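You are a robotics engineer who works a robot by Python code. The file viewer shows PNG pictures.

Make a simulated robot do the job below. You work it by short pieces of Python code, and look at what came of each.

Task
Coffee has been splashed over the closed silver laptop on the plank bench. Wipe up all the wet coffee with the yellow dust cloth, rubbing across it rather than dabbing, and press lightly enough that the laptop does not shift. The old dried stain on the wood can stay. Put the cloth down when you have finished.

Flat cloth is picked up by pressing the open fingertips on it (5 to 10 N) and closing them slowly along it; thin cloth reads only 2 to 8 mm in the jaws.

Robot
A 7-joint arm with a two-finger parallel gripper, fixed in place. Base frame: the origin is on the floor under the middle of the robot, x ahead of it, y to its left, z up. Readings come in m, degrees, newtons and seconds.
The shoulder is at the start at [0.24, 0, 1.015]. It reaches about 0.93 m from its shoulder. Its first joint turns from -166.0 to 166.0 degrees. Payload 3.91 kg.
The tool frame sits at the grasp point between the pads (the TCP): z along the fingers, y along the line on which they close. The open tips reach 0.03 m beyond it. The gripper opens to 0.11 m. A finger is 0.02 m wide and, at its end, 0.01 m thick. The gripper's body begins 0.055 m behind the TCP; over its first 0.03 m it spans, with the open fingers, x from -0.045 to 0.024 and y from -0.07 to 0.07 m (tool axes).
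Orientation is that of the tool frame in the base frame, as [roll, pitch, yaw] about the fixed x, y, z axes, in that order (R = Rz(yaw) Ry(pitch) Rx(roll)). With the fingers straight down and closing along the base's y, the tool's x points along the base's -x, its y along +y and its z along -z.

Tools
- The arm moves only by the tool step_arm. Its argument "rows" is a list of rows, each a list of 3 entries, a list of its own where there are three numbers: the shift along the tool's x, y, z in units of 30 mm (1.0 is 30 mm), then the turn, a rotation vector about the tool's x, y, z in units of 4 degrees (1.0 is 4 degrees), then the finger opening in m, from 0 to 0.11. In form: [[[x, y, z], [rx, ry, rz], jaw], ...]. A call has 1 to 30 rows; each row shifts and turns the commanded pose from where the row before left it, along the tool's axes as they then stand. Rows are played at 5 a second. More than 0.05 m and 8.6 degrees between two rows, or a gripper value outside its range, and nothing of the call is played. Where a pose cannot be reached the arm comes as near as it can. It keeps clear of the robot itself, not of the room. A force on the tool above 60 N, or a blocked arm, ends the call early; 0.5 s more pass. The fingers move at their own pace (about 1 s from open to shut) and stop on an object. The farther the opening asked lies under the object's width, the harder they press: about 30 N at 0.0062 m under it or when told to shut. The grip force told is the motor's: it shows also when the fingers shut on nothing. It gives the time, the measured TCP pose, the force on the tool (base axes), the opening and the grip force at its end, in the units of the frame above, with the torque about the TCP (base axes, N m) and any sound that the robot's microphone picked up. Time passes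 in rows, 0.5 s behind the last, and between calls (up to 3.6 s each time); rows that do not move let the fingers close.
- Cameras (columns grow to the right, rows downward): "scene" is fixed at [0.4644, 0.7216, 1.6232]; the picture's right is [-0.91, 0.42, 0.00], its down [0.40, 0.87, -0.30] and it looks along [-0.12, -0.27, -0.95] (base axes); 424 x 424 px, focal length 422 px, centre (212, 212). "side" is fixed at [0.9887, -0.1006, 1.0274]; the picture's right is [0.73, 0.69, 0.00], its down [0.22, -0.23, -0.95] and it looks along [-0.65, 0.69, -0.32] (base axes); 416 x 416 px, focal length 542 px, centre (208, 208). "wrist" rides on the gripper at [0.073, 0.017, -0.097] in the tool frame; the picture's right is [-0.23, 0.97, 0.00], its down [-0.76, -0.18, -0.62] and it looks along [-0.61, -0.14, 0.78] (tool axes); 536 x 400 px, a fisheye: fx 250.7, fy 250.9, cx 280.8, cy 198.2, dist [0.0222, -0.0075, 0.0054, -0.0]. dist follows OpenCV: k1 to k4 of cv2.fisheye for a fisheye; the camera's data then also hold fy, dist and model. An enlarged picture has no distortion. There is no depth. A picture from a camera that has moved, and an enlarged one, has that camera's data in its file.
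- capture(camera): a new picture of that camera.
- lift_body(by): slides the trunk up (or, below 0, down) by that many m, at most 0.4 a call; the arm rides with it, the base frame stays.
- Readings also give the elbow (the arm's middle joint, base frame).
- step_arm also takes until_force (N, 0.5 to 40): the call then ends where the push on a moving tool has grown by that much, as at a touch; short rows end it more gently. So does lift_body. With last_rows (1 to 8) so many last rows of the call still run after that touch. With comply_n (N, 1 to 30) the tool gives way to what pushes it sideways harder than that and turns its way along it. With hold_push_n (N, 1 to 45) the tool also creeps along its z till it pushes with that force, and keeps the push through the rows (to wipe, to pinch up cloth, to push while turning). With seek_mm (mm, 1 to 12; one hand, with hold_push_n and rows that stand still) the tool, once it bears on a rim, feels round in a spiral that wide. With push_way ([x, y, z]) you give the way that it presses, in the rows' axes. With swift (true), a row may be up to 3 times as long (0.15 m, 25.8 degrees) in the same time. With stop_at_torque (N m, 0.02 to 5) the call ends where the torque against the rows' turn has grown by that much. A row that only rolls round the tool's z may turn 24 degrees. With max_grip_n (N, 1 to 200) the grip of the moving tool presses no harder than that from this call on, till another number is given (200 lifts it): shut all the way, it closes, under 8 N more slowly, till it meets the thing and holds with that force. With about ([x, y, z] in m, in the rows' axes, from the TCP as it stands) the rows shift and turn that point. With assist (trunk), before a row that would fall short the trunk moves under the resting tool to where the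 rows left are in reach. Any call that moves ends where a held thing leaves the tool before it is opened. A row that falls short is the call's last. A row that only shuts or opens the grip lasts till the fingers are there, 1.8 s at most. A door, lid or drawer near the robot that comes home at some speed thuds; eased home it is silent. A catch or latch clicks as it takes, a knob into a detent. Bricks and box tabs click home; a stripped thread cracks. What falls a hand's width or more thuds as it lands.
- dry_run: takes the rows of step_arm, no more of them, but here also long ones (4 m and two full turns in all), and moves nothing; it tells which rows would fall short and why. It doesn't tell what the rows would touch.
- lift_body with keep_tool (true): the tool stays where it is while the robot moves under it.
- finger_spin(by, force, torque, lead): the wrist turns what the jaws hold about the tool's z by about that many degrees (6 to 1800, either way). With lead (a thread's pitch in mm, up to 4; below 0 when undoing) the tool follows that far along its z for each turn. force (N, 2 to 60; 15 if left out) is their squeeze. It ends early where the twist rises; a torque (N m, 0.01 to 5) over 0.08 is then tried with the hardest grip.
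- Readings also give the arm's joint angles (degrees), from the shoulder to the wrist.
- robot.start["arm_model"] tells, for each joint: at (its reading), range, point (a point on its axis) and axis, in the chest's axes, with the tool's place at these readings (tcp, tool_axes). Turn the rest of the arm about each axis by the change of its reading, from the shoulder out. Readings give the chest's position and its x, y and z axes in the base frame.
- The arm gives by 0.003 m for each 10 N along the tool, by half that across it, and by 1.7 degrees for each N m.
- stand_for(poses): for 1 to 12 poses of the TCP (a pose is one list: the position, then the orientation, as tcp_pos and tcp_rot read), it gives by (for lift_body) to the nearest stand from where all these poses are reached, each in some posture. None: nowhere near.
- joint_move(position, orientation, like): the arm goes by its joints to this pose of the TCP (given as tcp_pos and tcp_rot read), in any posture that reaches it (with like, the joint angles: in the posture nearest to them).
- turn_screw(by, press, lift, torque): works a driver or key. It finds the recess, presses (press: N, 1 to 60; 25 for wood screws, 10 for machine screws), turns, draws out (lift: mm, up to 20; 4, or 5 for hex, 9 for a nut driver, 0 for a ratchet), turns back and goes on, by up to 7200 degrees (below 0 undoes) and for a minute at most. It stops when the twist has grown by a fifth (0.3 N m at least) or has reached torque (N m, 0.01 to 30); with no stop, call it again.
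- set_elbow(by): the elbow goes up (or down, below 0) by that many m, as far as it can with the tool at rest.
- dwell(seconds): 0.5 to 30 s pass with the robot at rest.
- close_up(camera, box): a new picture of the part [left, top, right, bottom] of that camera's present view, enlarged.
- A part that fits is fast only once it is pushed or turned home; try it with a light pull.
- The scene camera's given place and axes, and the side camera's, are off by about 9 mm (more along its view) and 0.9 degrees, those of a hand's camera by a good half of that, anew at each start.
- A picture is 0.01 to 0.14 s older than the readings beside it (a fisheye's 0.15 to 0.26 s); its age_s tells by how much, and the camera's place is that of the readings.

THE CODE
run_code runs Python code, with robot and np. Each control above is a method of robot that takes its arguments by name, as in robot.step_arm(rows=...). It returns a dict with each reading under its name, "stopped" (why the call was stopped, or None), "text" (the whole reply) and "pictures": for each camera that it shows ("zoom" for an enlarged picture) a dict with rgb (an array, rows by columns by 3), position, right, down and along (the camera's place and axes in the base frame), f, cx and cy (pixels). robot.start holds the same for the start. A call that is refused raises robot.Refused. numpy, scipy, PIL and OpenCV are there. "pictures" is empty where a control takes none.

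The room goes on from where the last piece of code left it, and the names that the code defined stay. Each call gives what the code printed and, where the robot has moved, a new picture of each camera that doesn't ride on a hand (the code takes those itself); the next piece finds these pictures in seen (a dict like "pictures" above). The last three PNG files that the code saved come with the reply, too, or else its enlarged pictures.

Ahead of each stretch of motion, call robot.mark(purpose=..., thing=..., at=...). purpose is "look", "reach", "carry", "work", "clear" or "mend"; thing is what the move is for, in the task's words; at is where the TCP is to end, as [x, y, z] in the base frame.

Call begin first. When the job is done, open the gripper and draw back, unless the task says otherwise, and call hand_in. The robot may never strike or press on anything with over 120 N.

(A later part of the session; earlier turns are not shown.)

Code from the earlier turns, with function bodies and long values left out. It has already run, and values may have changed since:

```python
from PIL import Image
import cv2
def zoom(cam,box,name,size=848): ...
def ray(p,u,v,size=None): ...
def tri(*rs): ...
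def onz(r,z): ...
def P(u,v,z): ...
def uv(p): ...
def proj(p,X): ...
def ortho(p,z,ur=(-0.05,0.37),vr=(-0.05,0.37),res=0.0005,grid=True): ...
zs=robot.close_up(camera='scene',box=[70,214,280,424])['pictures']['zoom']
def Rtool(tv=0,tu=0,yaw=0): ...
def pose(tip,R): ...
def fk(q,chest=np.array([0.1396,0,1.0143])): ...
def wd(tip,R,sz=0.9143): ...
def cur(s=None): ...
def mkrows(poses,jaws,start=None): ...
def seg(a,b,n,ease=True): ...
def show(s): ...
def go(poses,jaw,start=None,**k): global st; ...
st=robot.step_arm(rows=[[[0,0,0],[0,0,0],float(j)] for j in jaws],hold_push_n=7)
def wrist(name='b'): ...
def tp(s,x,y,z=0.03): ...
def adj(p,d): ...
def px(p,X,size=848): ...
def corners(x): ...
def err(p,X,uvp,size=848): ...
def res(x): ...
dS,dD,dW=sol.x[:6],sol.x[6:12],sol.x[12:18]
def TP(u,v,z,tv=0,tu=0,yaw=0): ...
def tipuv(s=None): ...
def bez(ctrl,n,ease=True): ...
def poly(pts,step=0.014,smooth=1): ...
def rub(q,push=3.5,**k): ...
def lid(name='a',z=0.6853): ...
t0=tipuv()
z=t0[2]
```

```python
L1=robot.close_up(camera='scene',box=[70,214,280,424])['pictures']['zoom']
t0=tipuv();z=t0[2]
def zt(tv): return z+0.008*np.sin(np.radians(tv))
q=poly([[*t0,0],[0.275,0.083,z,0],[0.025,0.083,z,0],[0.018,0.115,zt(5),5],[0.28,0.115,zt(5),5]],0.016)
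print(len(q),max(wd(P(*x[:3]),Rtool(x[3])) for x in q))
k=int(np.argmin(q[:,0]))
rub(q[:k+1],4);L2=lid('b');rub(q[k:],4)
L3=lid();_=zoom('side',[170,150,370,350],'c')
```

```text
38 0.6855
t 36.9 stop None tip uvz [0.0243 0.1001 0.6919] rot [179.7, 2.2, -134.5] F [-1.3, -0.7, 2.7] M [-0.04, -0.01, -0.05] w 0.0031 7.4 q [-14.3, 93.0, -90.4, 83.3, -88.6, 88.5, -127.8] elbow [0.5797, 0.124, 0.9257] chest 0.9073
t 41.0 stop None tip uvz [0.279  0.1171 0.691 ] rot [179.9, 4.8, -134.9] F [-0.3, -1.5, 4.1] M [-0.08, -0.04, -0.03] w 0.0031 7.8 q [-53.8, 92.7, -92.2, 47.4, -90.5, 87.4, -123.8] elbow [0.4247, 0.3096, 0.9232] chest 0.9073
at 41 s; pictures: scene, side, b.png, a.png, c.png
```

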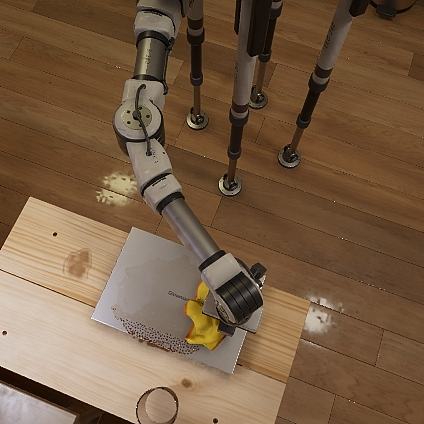

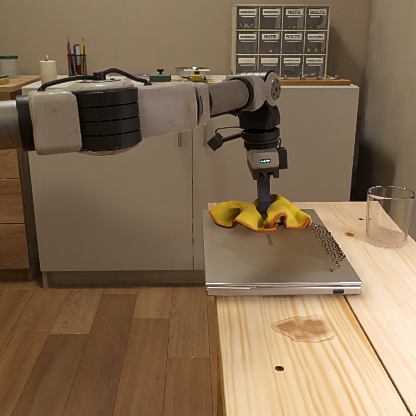

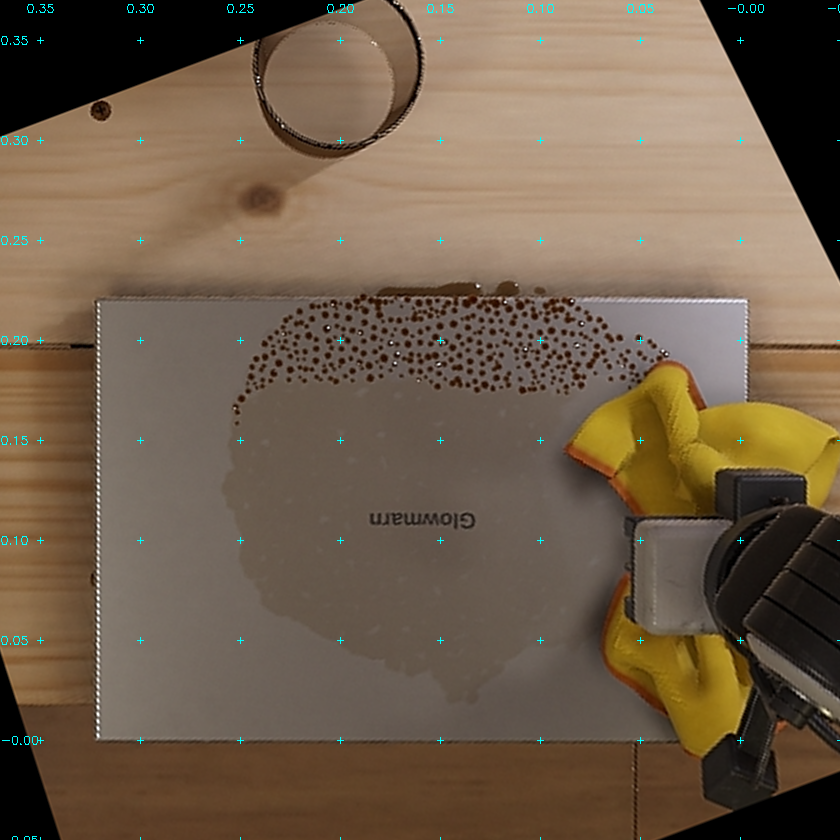

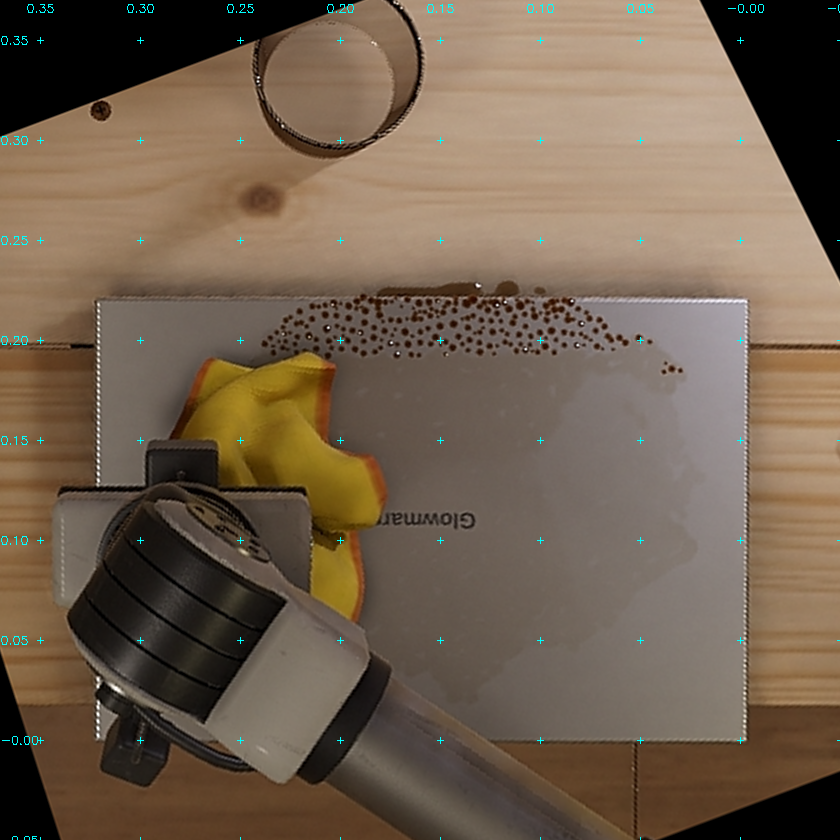

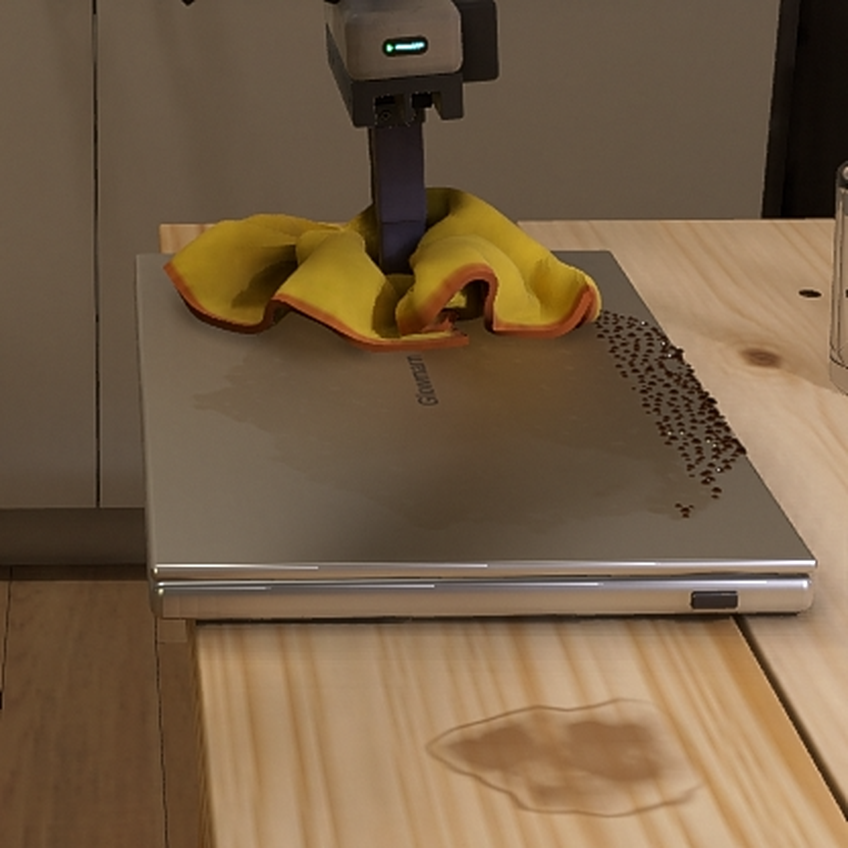

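```python
def tint(p,res=0.001,z=0.6853):
    o=ortho(adj(p,dS),z,ur=(-0.02,0.34),vr=(-0.02,0.26),res=res,grid=False).astype(float)+1
    o=cv2.GaussianBlur(o,(0,0),1.5)
    return np.log(o[...,0]/o[...,2])
def tintimg(ps,name,lo=-0.03,hi=0.22):
    ims=[]
    for p in ps:
        t=tint(p)
        ims.append(cv2.applyColorMap((np.clip((t-lo)/(hi-lo),0,1)*255).astype('uint8'),cv2.COLORMAP_TURBO)[...,::-1])
    while len(ims)%2:ims.append(ims[0]*0)
    im=np.vstack([np.hstack(ims[i:i+2]) for i in range(0,len(ims),2)])
    Image.fromarray(im).resize((int(im.shape[1]*1.5),int(im.shape[0]*1.5))).save(name+'.png')
t0=tipuv();z=t0[2]-0.008*np.sin(np.radians(5))
q=poly([[*t0,5],[0.275,0.15,zt(12),12],[0.025,0.15,zt(8),8],[0.018,0.187,zt(8),8],[0.12,0.192,zt(10),10],[0.22,0.19,zt(19),19],[0.28,0.185,zt(22),22]],0.015)
print(len(q),max(wd(P(*x[:3]),Rtool(x[3])) for x in q))
k=int(np.argmin(q[:,0]))
rub(q[:k+1],4);L4=lid('b');rub(q[k:],4)
L5=lid();_=zoom('side',[216,150,416,350],'c');tintimg([zs,L1,L2,L3,L4,L5],'d',-0.05,0.35)
```

```text
40 0.6875
t 45.6 stop None tip uvz [0.0212 0.1787 0.6922] rot [179.9, 7.9, -134.8] F [0.7, -0.9, 1.5] M [0.0, 0.01, 0.0] w 0.0031 8.1 q [-21.4, 94.0, -92.9, 67.3, -90.6, 83.0, -136.4] elbow [0.5621, 0.1639, 0.927] chest 0.9073
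t 49.8 stop None tip uvz [0.2802 0.184  0.6922] rot [-180.0, 22.0, -134.9] F [0.5, -0.4, 4.7] M [-0.06, -0.06, 0.0] w 0.0031 7.9 q [-53.9, 93.7, -97.5, 47.6, -100.8, 74.9, -121.2] elbow [0.4245, 0.3092, 0.9242] chest 0.9073
at 50 s; pictures: scene, side, a.png, c.png, d.png
```

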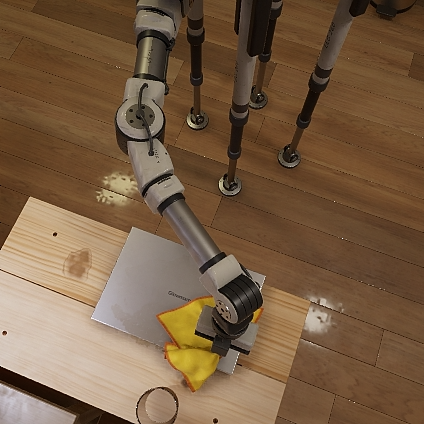

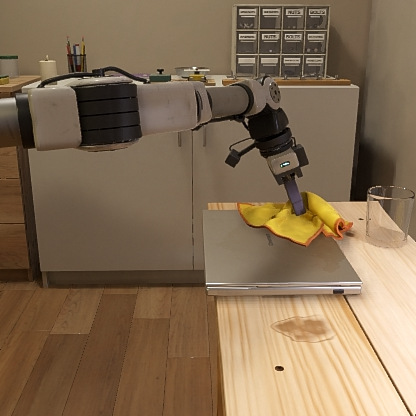

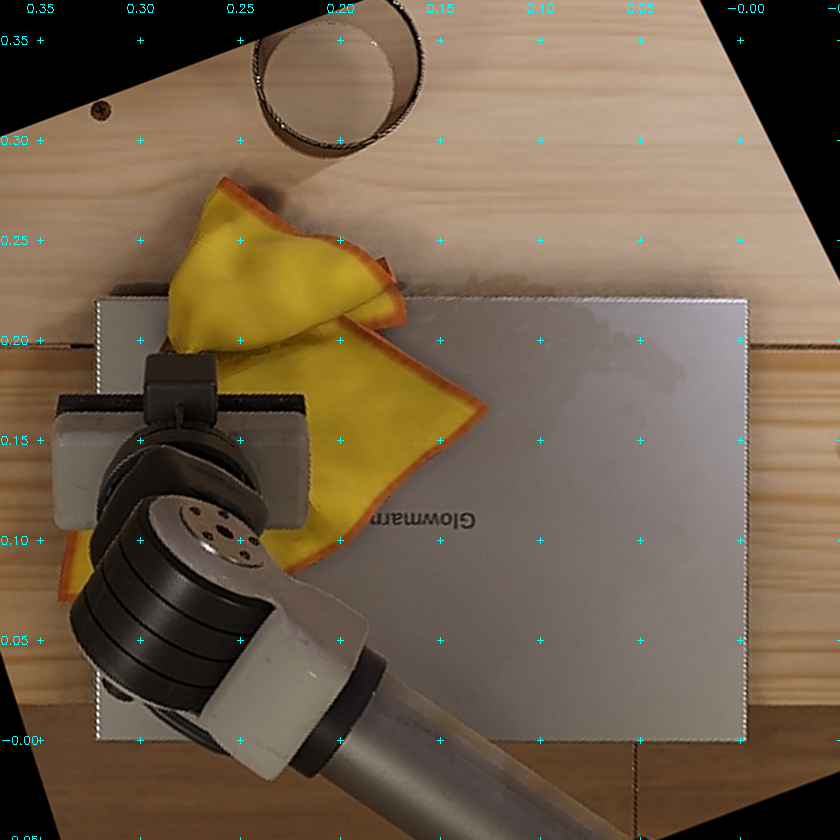

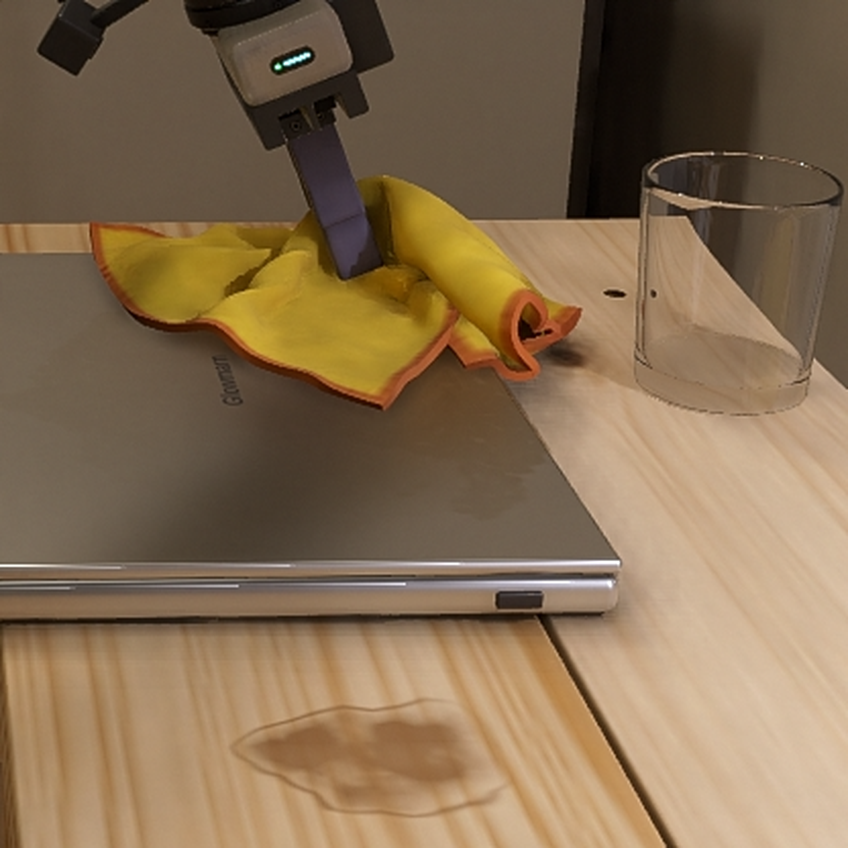

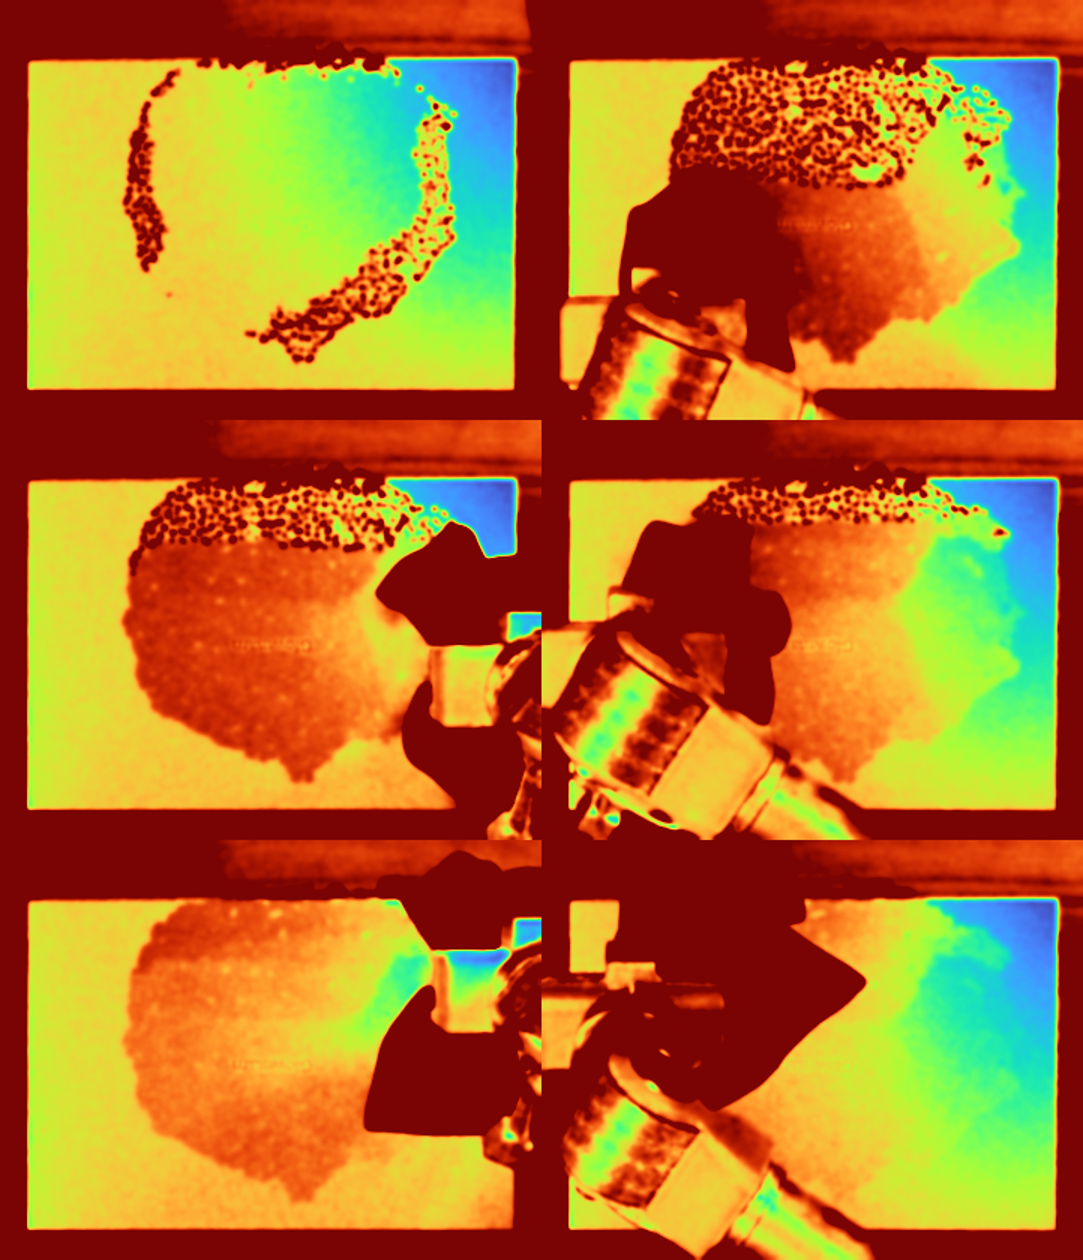

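```python
e1=zoom('scene',[110,300,190,380],'a');w=wrist();_=zoom('side',[265,175,355,265],'c')
```

```text
at 50 s; pictures: a.png, b.png, c.png
```

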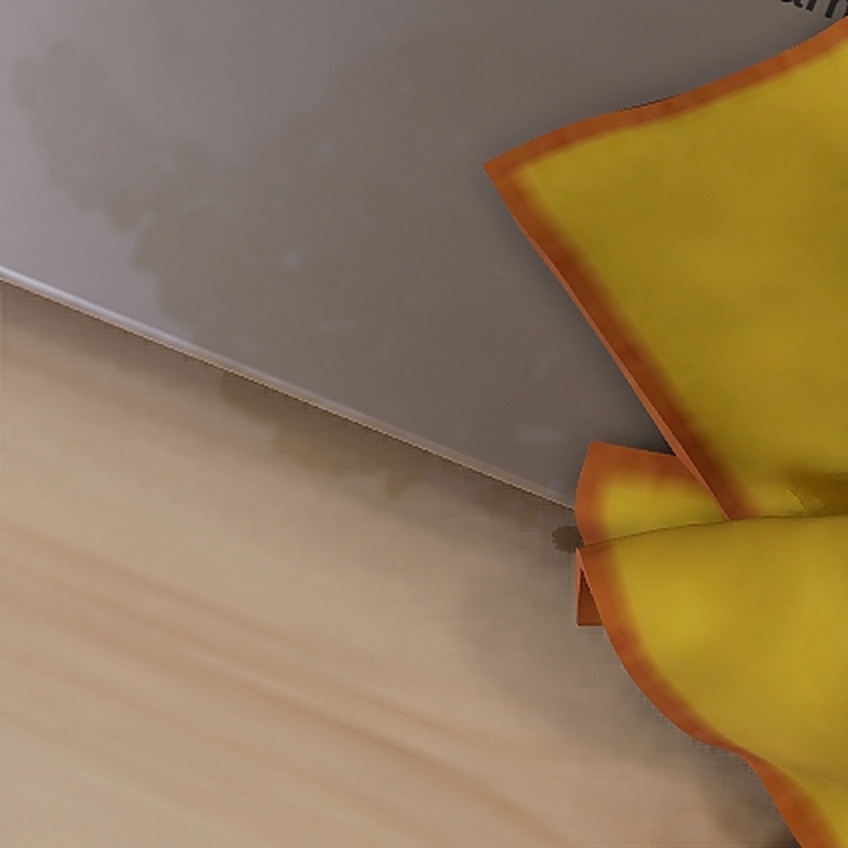

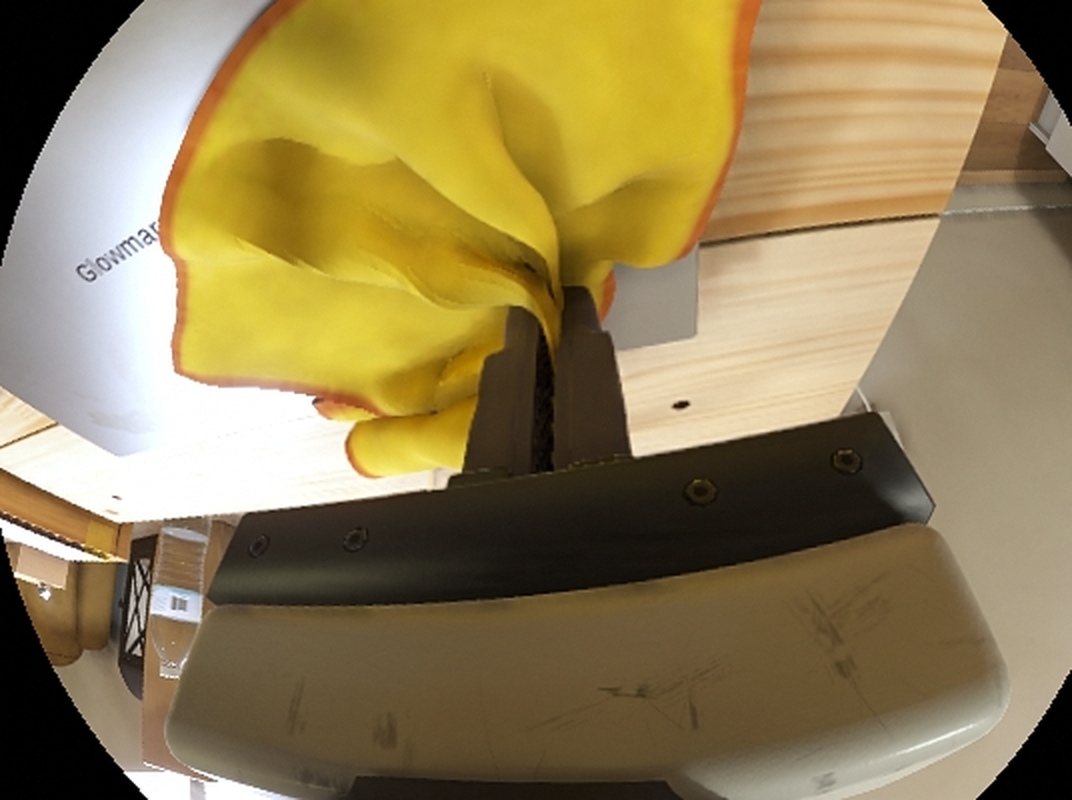

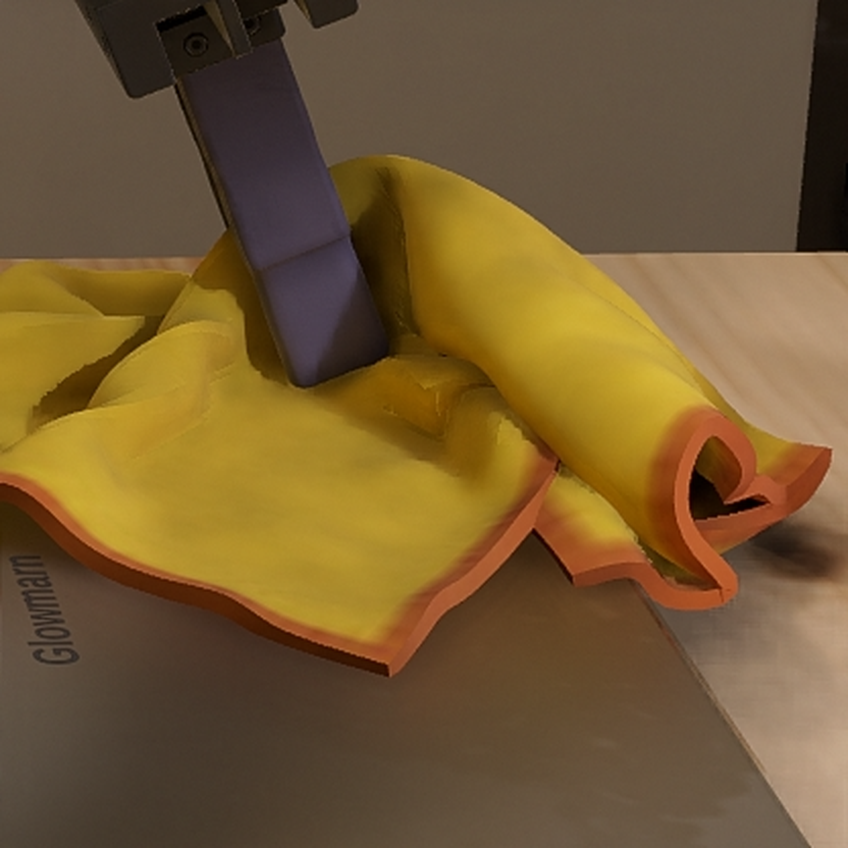

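```python
t0=tipuv();z=0.6905
def zt(tv): return z+0.005*np.sin(np.radians(tv))
z=t0[2]-0.005*np.sin(np.radians(22))
q=poly([[*t0,22],[0.19,0.182,zt(17),17],[0.13,0.200,zt(15),15],[0.025,0.203,zt(13),13]],0.013)
print(len(q),max(wd(P(*x[:3]),Rtool(x[3])) for x in q))
rub(q,4);L6=lid('a');e2=zoom('scene',[130,320,210,400],'b');_=zoom('side',[236,160,416,340],'c')
```

```text
21 0.6868
t 54.3 stop None tip uvz [0.0247 0.2057 0.6919] rot [179.9, 13.1, -134.7] F [-1.3, 0.3, 4.9] M [-0.01, 0.04, 0.0] w 0.0031 8.4 q [-22.7, 94.5, -94.7, 65.0, -92.7, 77.8, -136.8] elbow [0.5599, 0.174, 0.9336] chest 0.9073
at 54 s; pictures: scene, side, a.png, b.png, c.png
```

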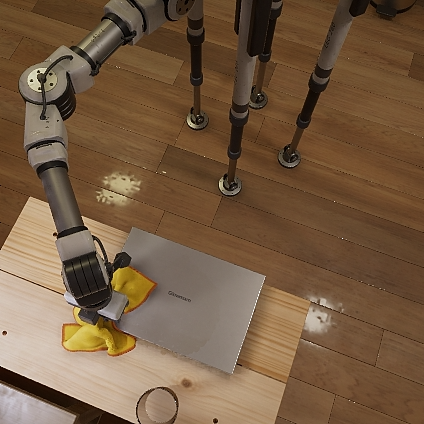

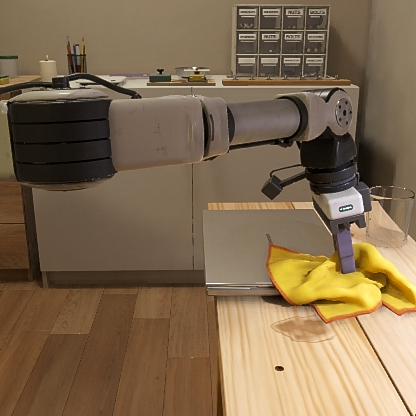

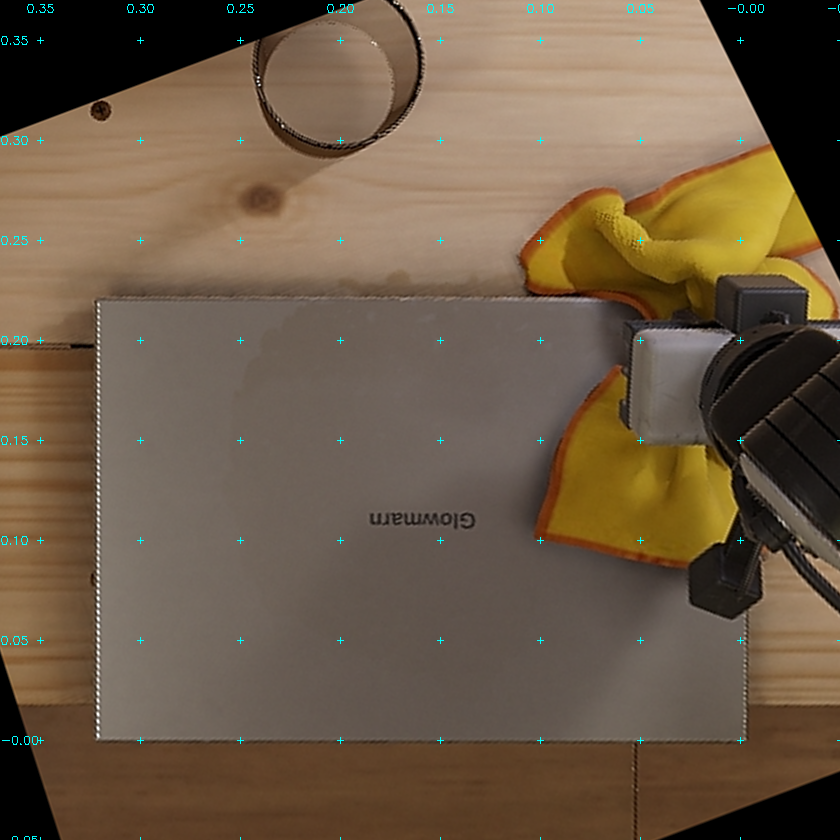

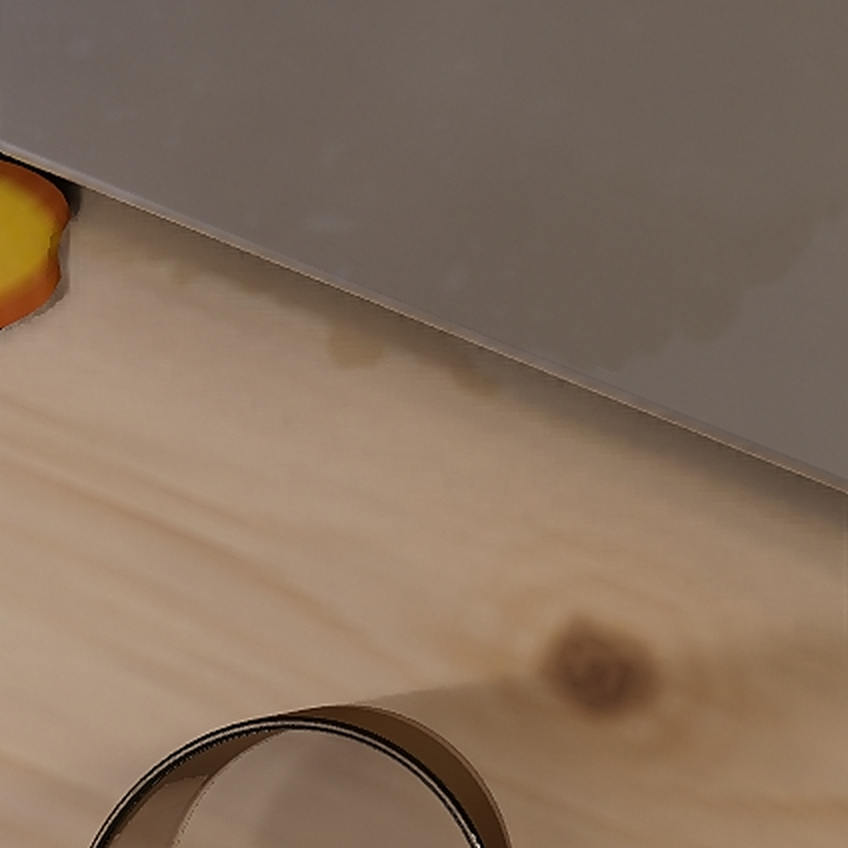

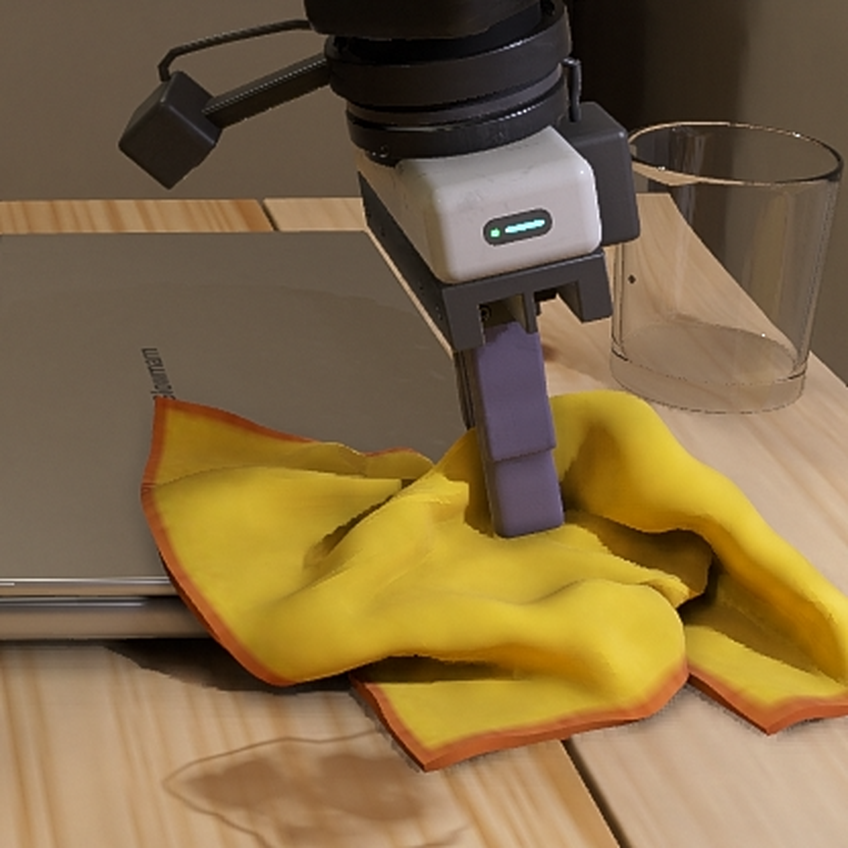

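```python
t0=tipuv();z=t0[2]-0.005*np.sin(np.radians(13))
q=poly([[*t0,13],[0.12,0.203,zt(14),14],[0.21,0.200,zt(20),20],[0.275,0.195,zt(23),23]],0.013)
print(len(q),max(wd(P(*x[:3]),Rtool(x[3])) for x in q))
rub(q,4);L7=lid('a');e3=zoom('scene',[110,300,190,380],'b');_=zoom('side',[236,160,416,340],'c')
```

```text
21 0.6901
t 58.8 stop None tip uvz [0.2737 0.1948 0.6941] rot [180.0, 23.2, -134.6] F [0.6, -1.4, 5.8] M [-0.08, -0.06, -0.04] w 0.0031 7.3 q [-53.3, 94.1, -98.7, 47.5, -100.7, 73.4, -121.7] elbow [0.4264, 0.3069, 0.9283] chest 0.9073
at 59 s; pictures: scene, side, a.png, b.png, c.png
```

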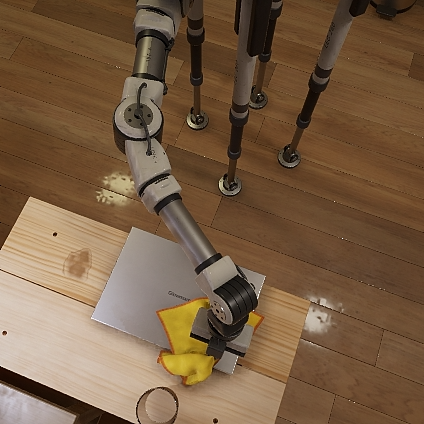

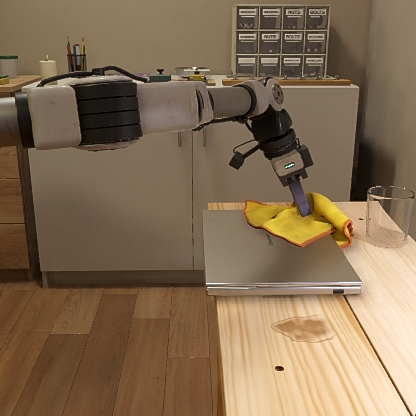

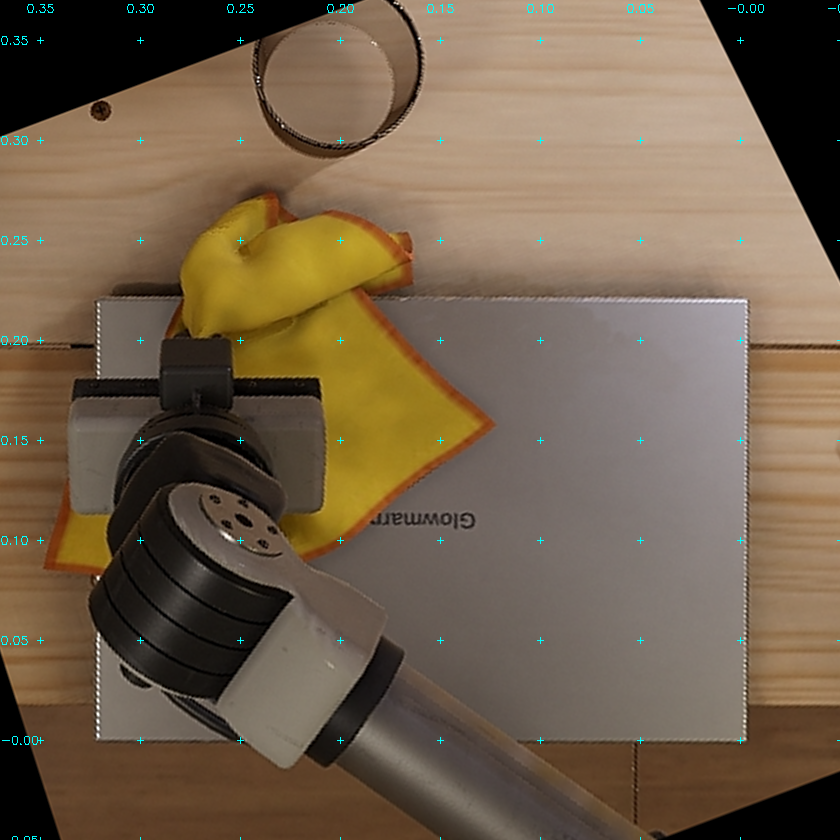

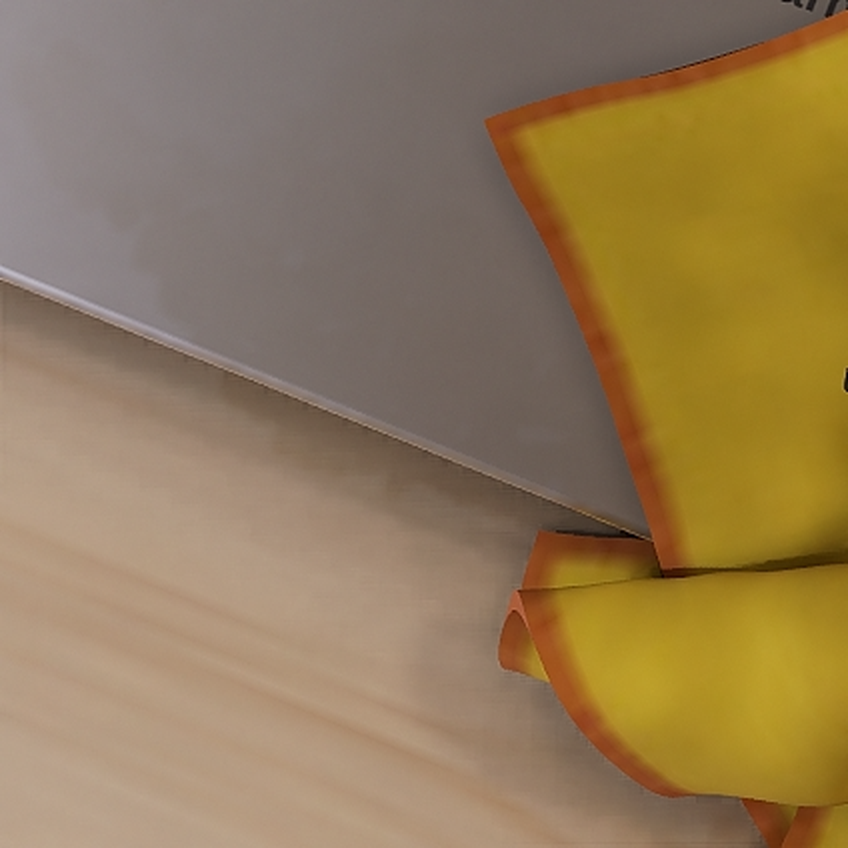

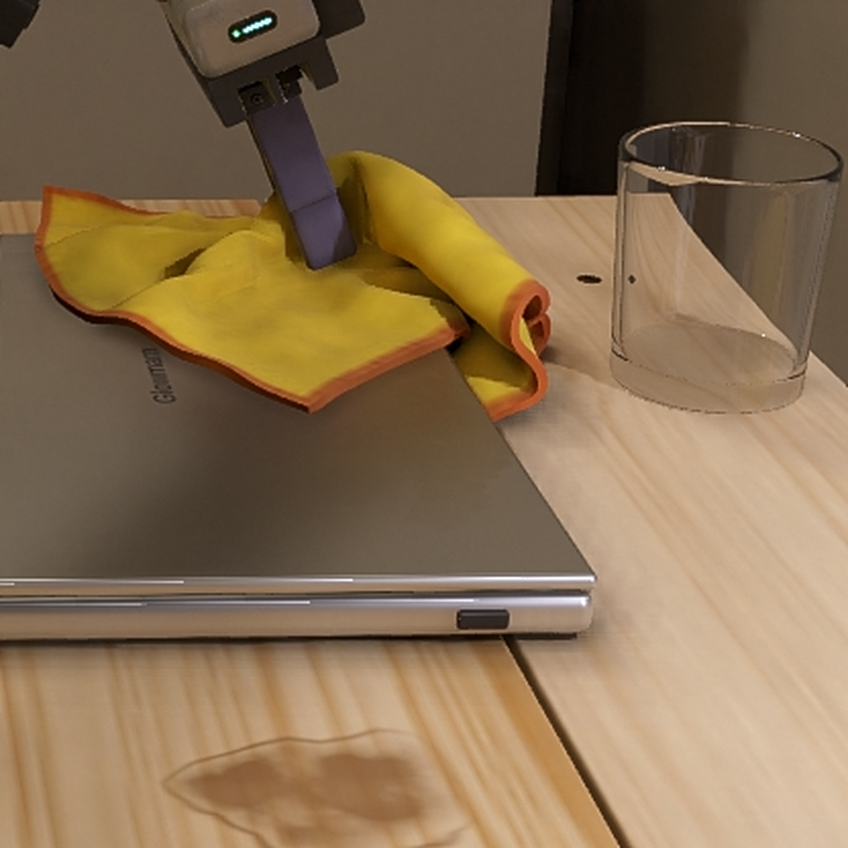

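```python
t0=tipuv();z=t0[2]-0.005*np.sin(np.radians(23))
q=poly([[*t0,23],[0.21,0.201,zt(20),20],[0.04,0.205,zt(20),20],[0.21,0.203,zt(20),20],[0.26,0.198,zt(23),23],[0.21,0.201,zt(20),20],[0.11,0.205,zt(16),16],[0.025,0.195,zt(10),10]],0.015)
print(len(q),max(wd(P(*x[:3]),Rtool(x[3])) for x in q))
k=int(np.argmin(q[:25,0]))
rub(q[:k+1],4)
q2=q[k:]
if len(q2)>31:
    s=np.linspace(0,len(q2)-1,31);q2=np.column_stack([np.interp(s,np.arange(len(q2)),q2[:,i]) for i in range(4)])
rub(q2,4)
L8=lid('a');e4=zoom('scene',[130,320,210,400],'b')
def dtint(ps,name,lim=0.08):
    ref=tint(zs);yy,xx=np.mgrid[:ref.shape[0],:ref.shape[1]]
    m=(yy>48)&(yy<255)&(xx>24)&(xx<336)
    B=np.stack([(xx/360.)**i*(yy/280.)**j for i in range(6) for j in range(6-i)],-1)
    mm=m.copy()
    for th in(0.05,0.03,0.015,0.01,0.008):
        c=np.linalg.lstsq(B[mm],ref[mm],rcond=None)[0];mm=m&(ref-B@c<th)
    ims=[cv2.applyColorMap((np.clip((tint(p)-B@c+0.02)/(lim+0.02),0,1)*255).astype('uint8'),cv2.COLORMAP_TURBO)[...,::-1] for p in ps]
    while len(ims)%2:ims.append(ims[0]*0)
    im=np.vstack([np.hstack(ims[i:i+2]) for i in range(0,len(ims),2)])
    Image.fromarray(im).resize((int(im.shape[1]*1.5),int(im.shape[0]*1.5))).save(name+'.png')
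dtint([L5,L6,L7,L8],'c')
```

```text
48 0.6892
t 62.5 stop None tip uvz [0.0482 0.2038 0.6931] rot [179.9, 20.2, -134.5] F [-0.6, 1.6, 4.1] M [0.03, 0.03, -0.03] w 0.0031 8.2 q [-21.7, 96.2, -97.4, 72.9, -97.6, 71.7, -128.4] elbow [0.5595, 0.1648, 0.9418] chest 0.9073
t 69.0 stop None tip uvz [0.0255 0.1939 0.6914] rot [179.9, 10.2, -134.7] F [-0.7, 1.0, 4.2] M [0.02, 0.06, 0.0] w 0.0031 7.5 q [-23.1, 95.4, -95.8, 64.5, -89.5, 79.5, -137.3] elbow [0.5551, 0.1745, 0.9355] chest 0.9073
at 69 s; pictures: scene, side, a.png, b.png, c.png
```

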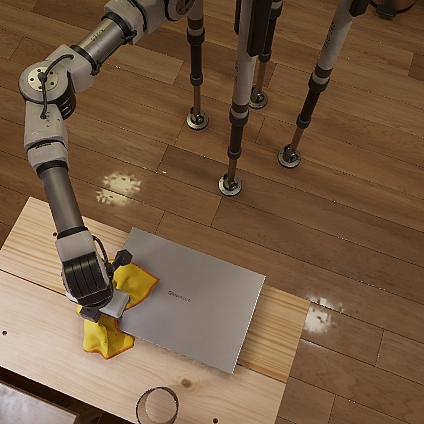

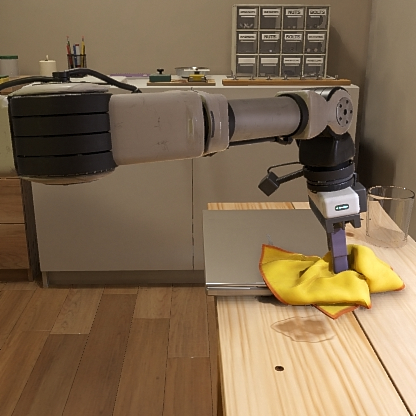

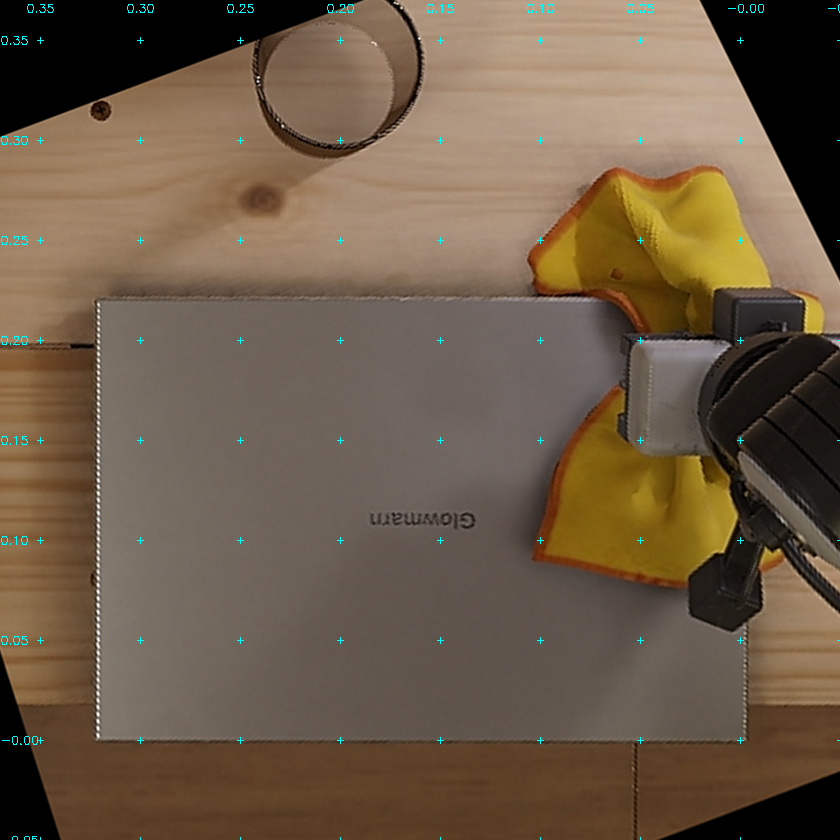

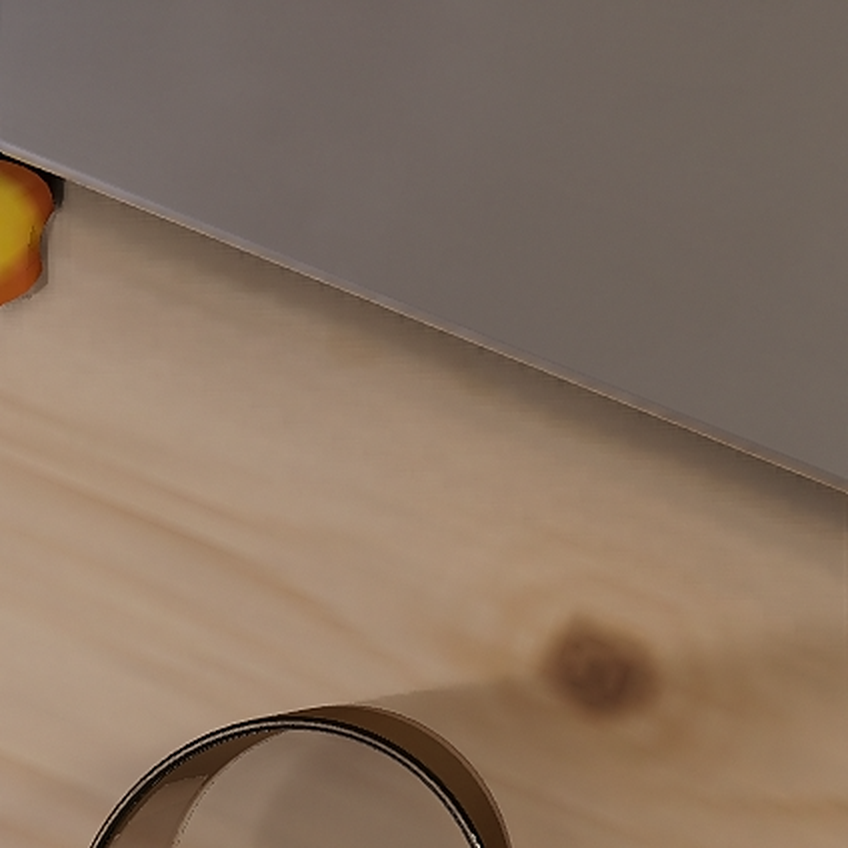

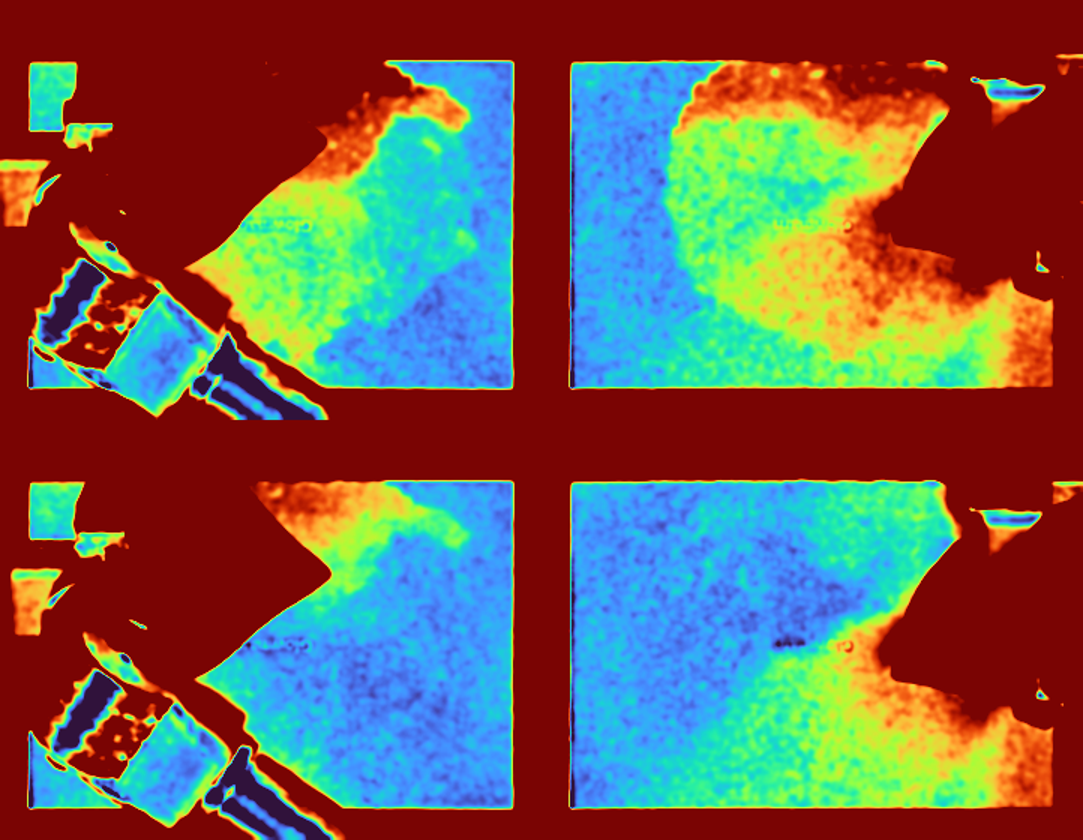

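```python
def avg(cam,box,n=6):
    ps=[robot.close_up(camera=cam,box=box)['pictures']['zoom'] for _ in range(n)]
    p=dict(ps[0]);p['rgb']=np.mean([x['rgb'].astype('f') for x in ps],0);return p
def hp(p,s=14,g=14):
    o=ortho(adj(p,dS),0.6853,ur=(-0.02,0.34),vr=(-0.02,0.26),res=0.001,grid=False).astype('f').mean(-1)+1
    l=np.log(cv2.GaussianBlur(o,(0,0),1));d=l-cv2.GaussianBlur(l,(0,0),s)
    return (np.clip(0.5+d*g,0,1)*255).astype('uint8')
L9=avg('scene',[70,214,280,424])
im=np.vstack([np.hstack([hp(zs),hp(L6)]),np.hstack([hp(L7),hp(L9)])])
Image.fromarray(im).resize((1080,840)).save('a.png')
_=zoom('scene',[75,295,146,366],'b');_=zoom('side',[195,185,345,335],'c')
```

```text
at 69 s; pictures: a.png, b.png, c.png
```

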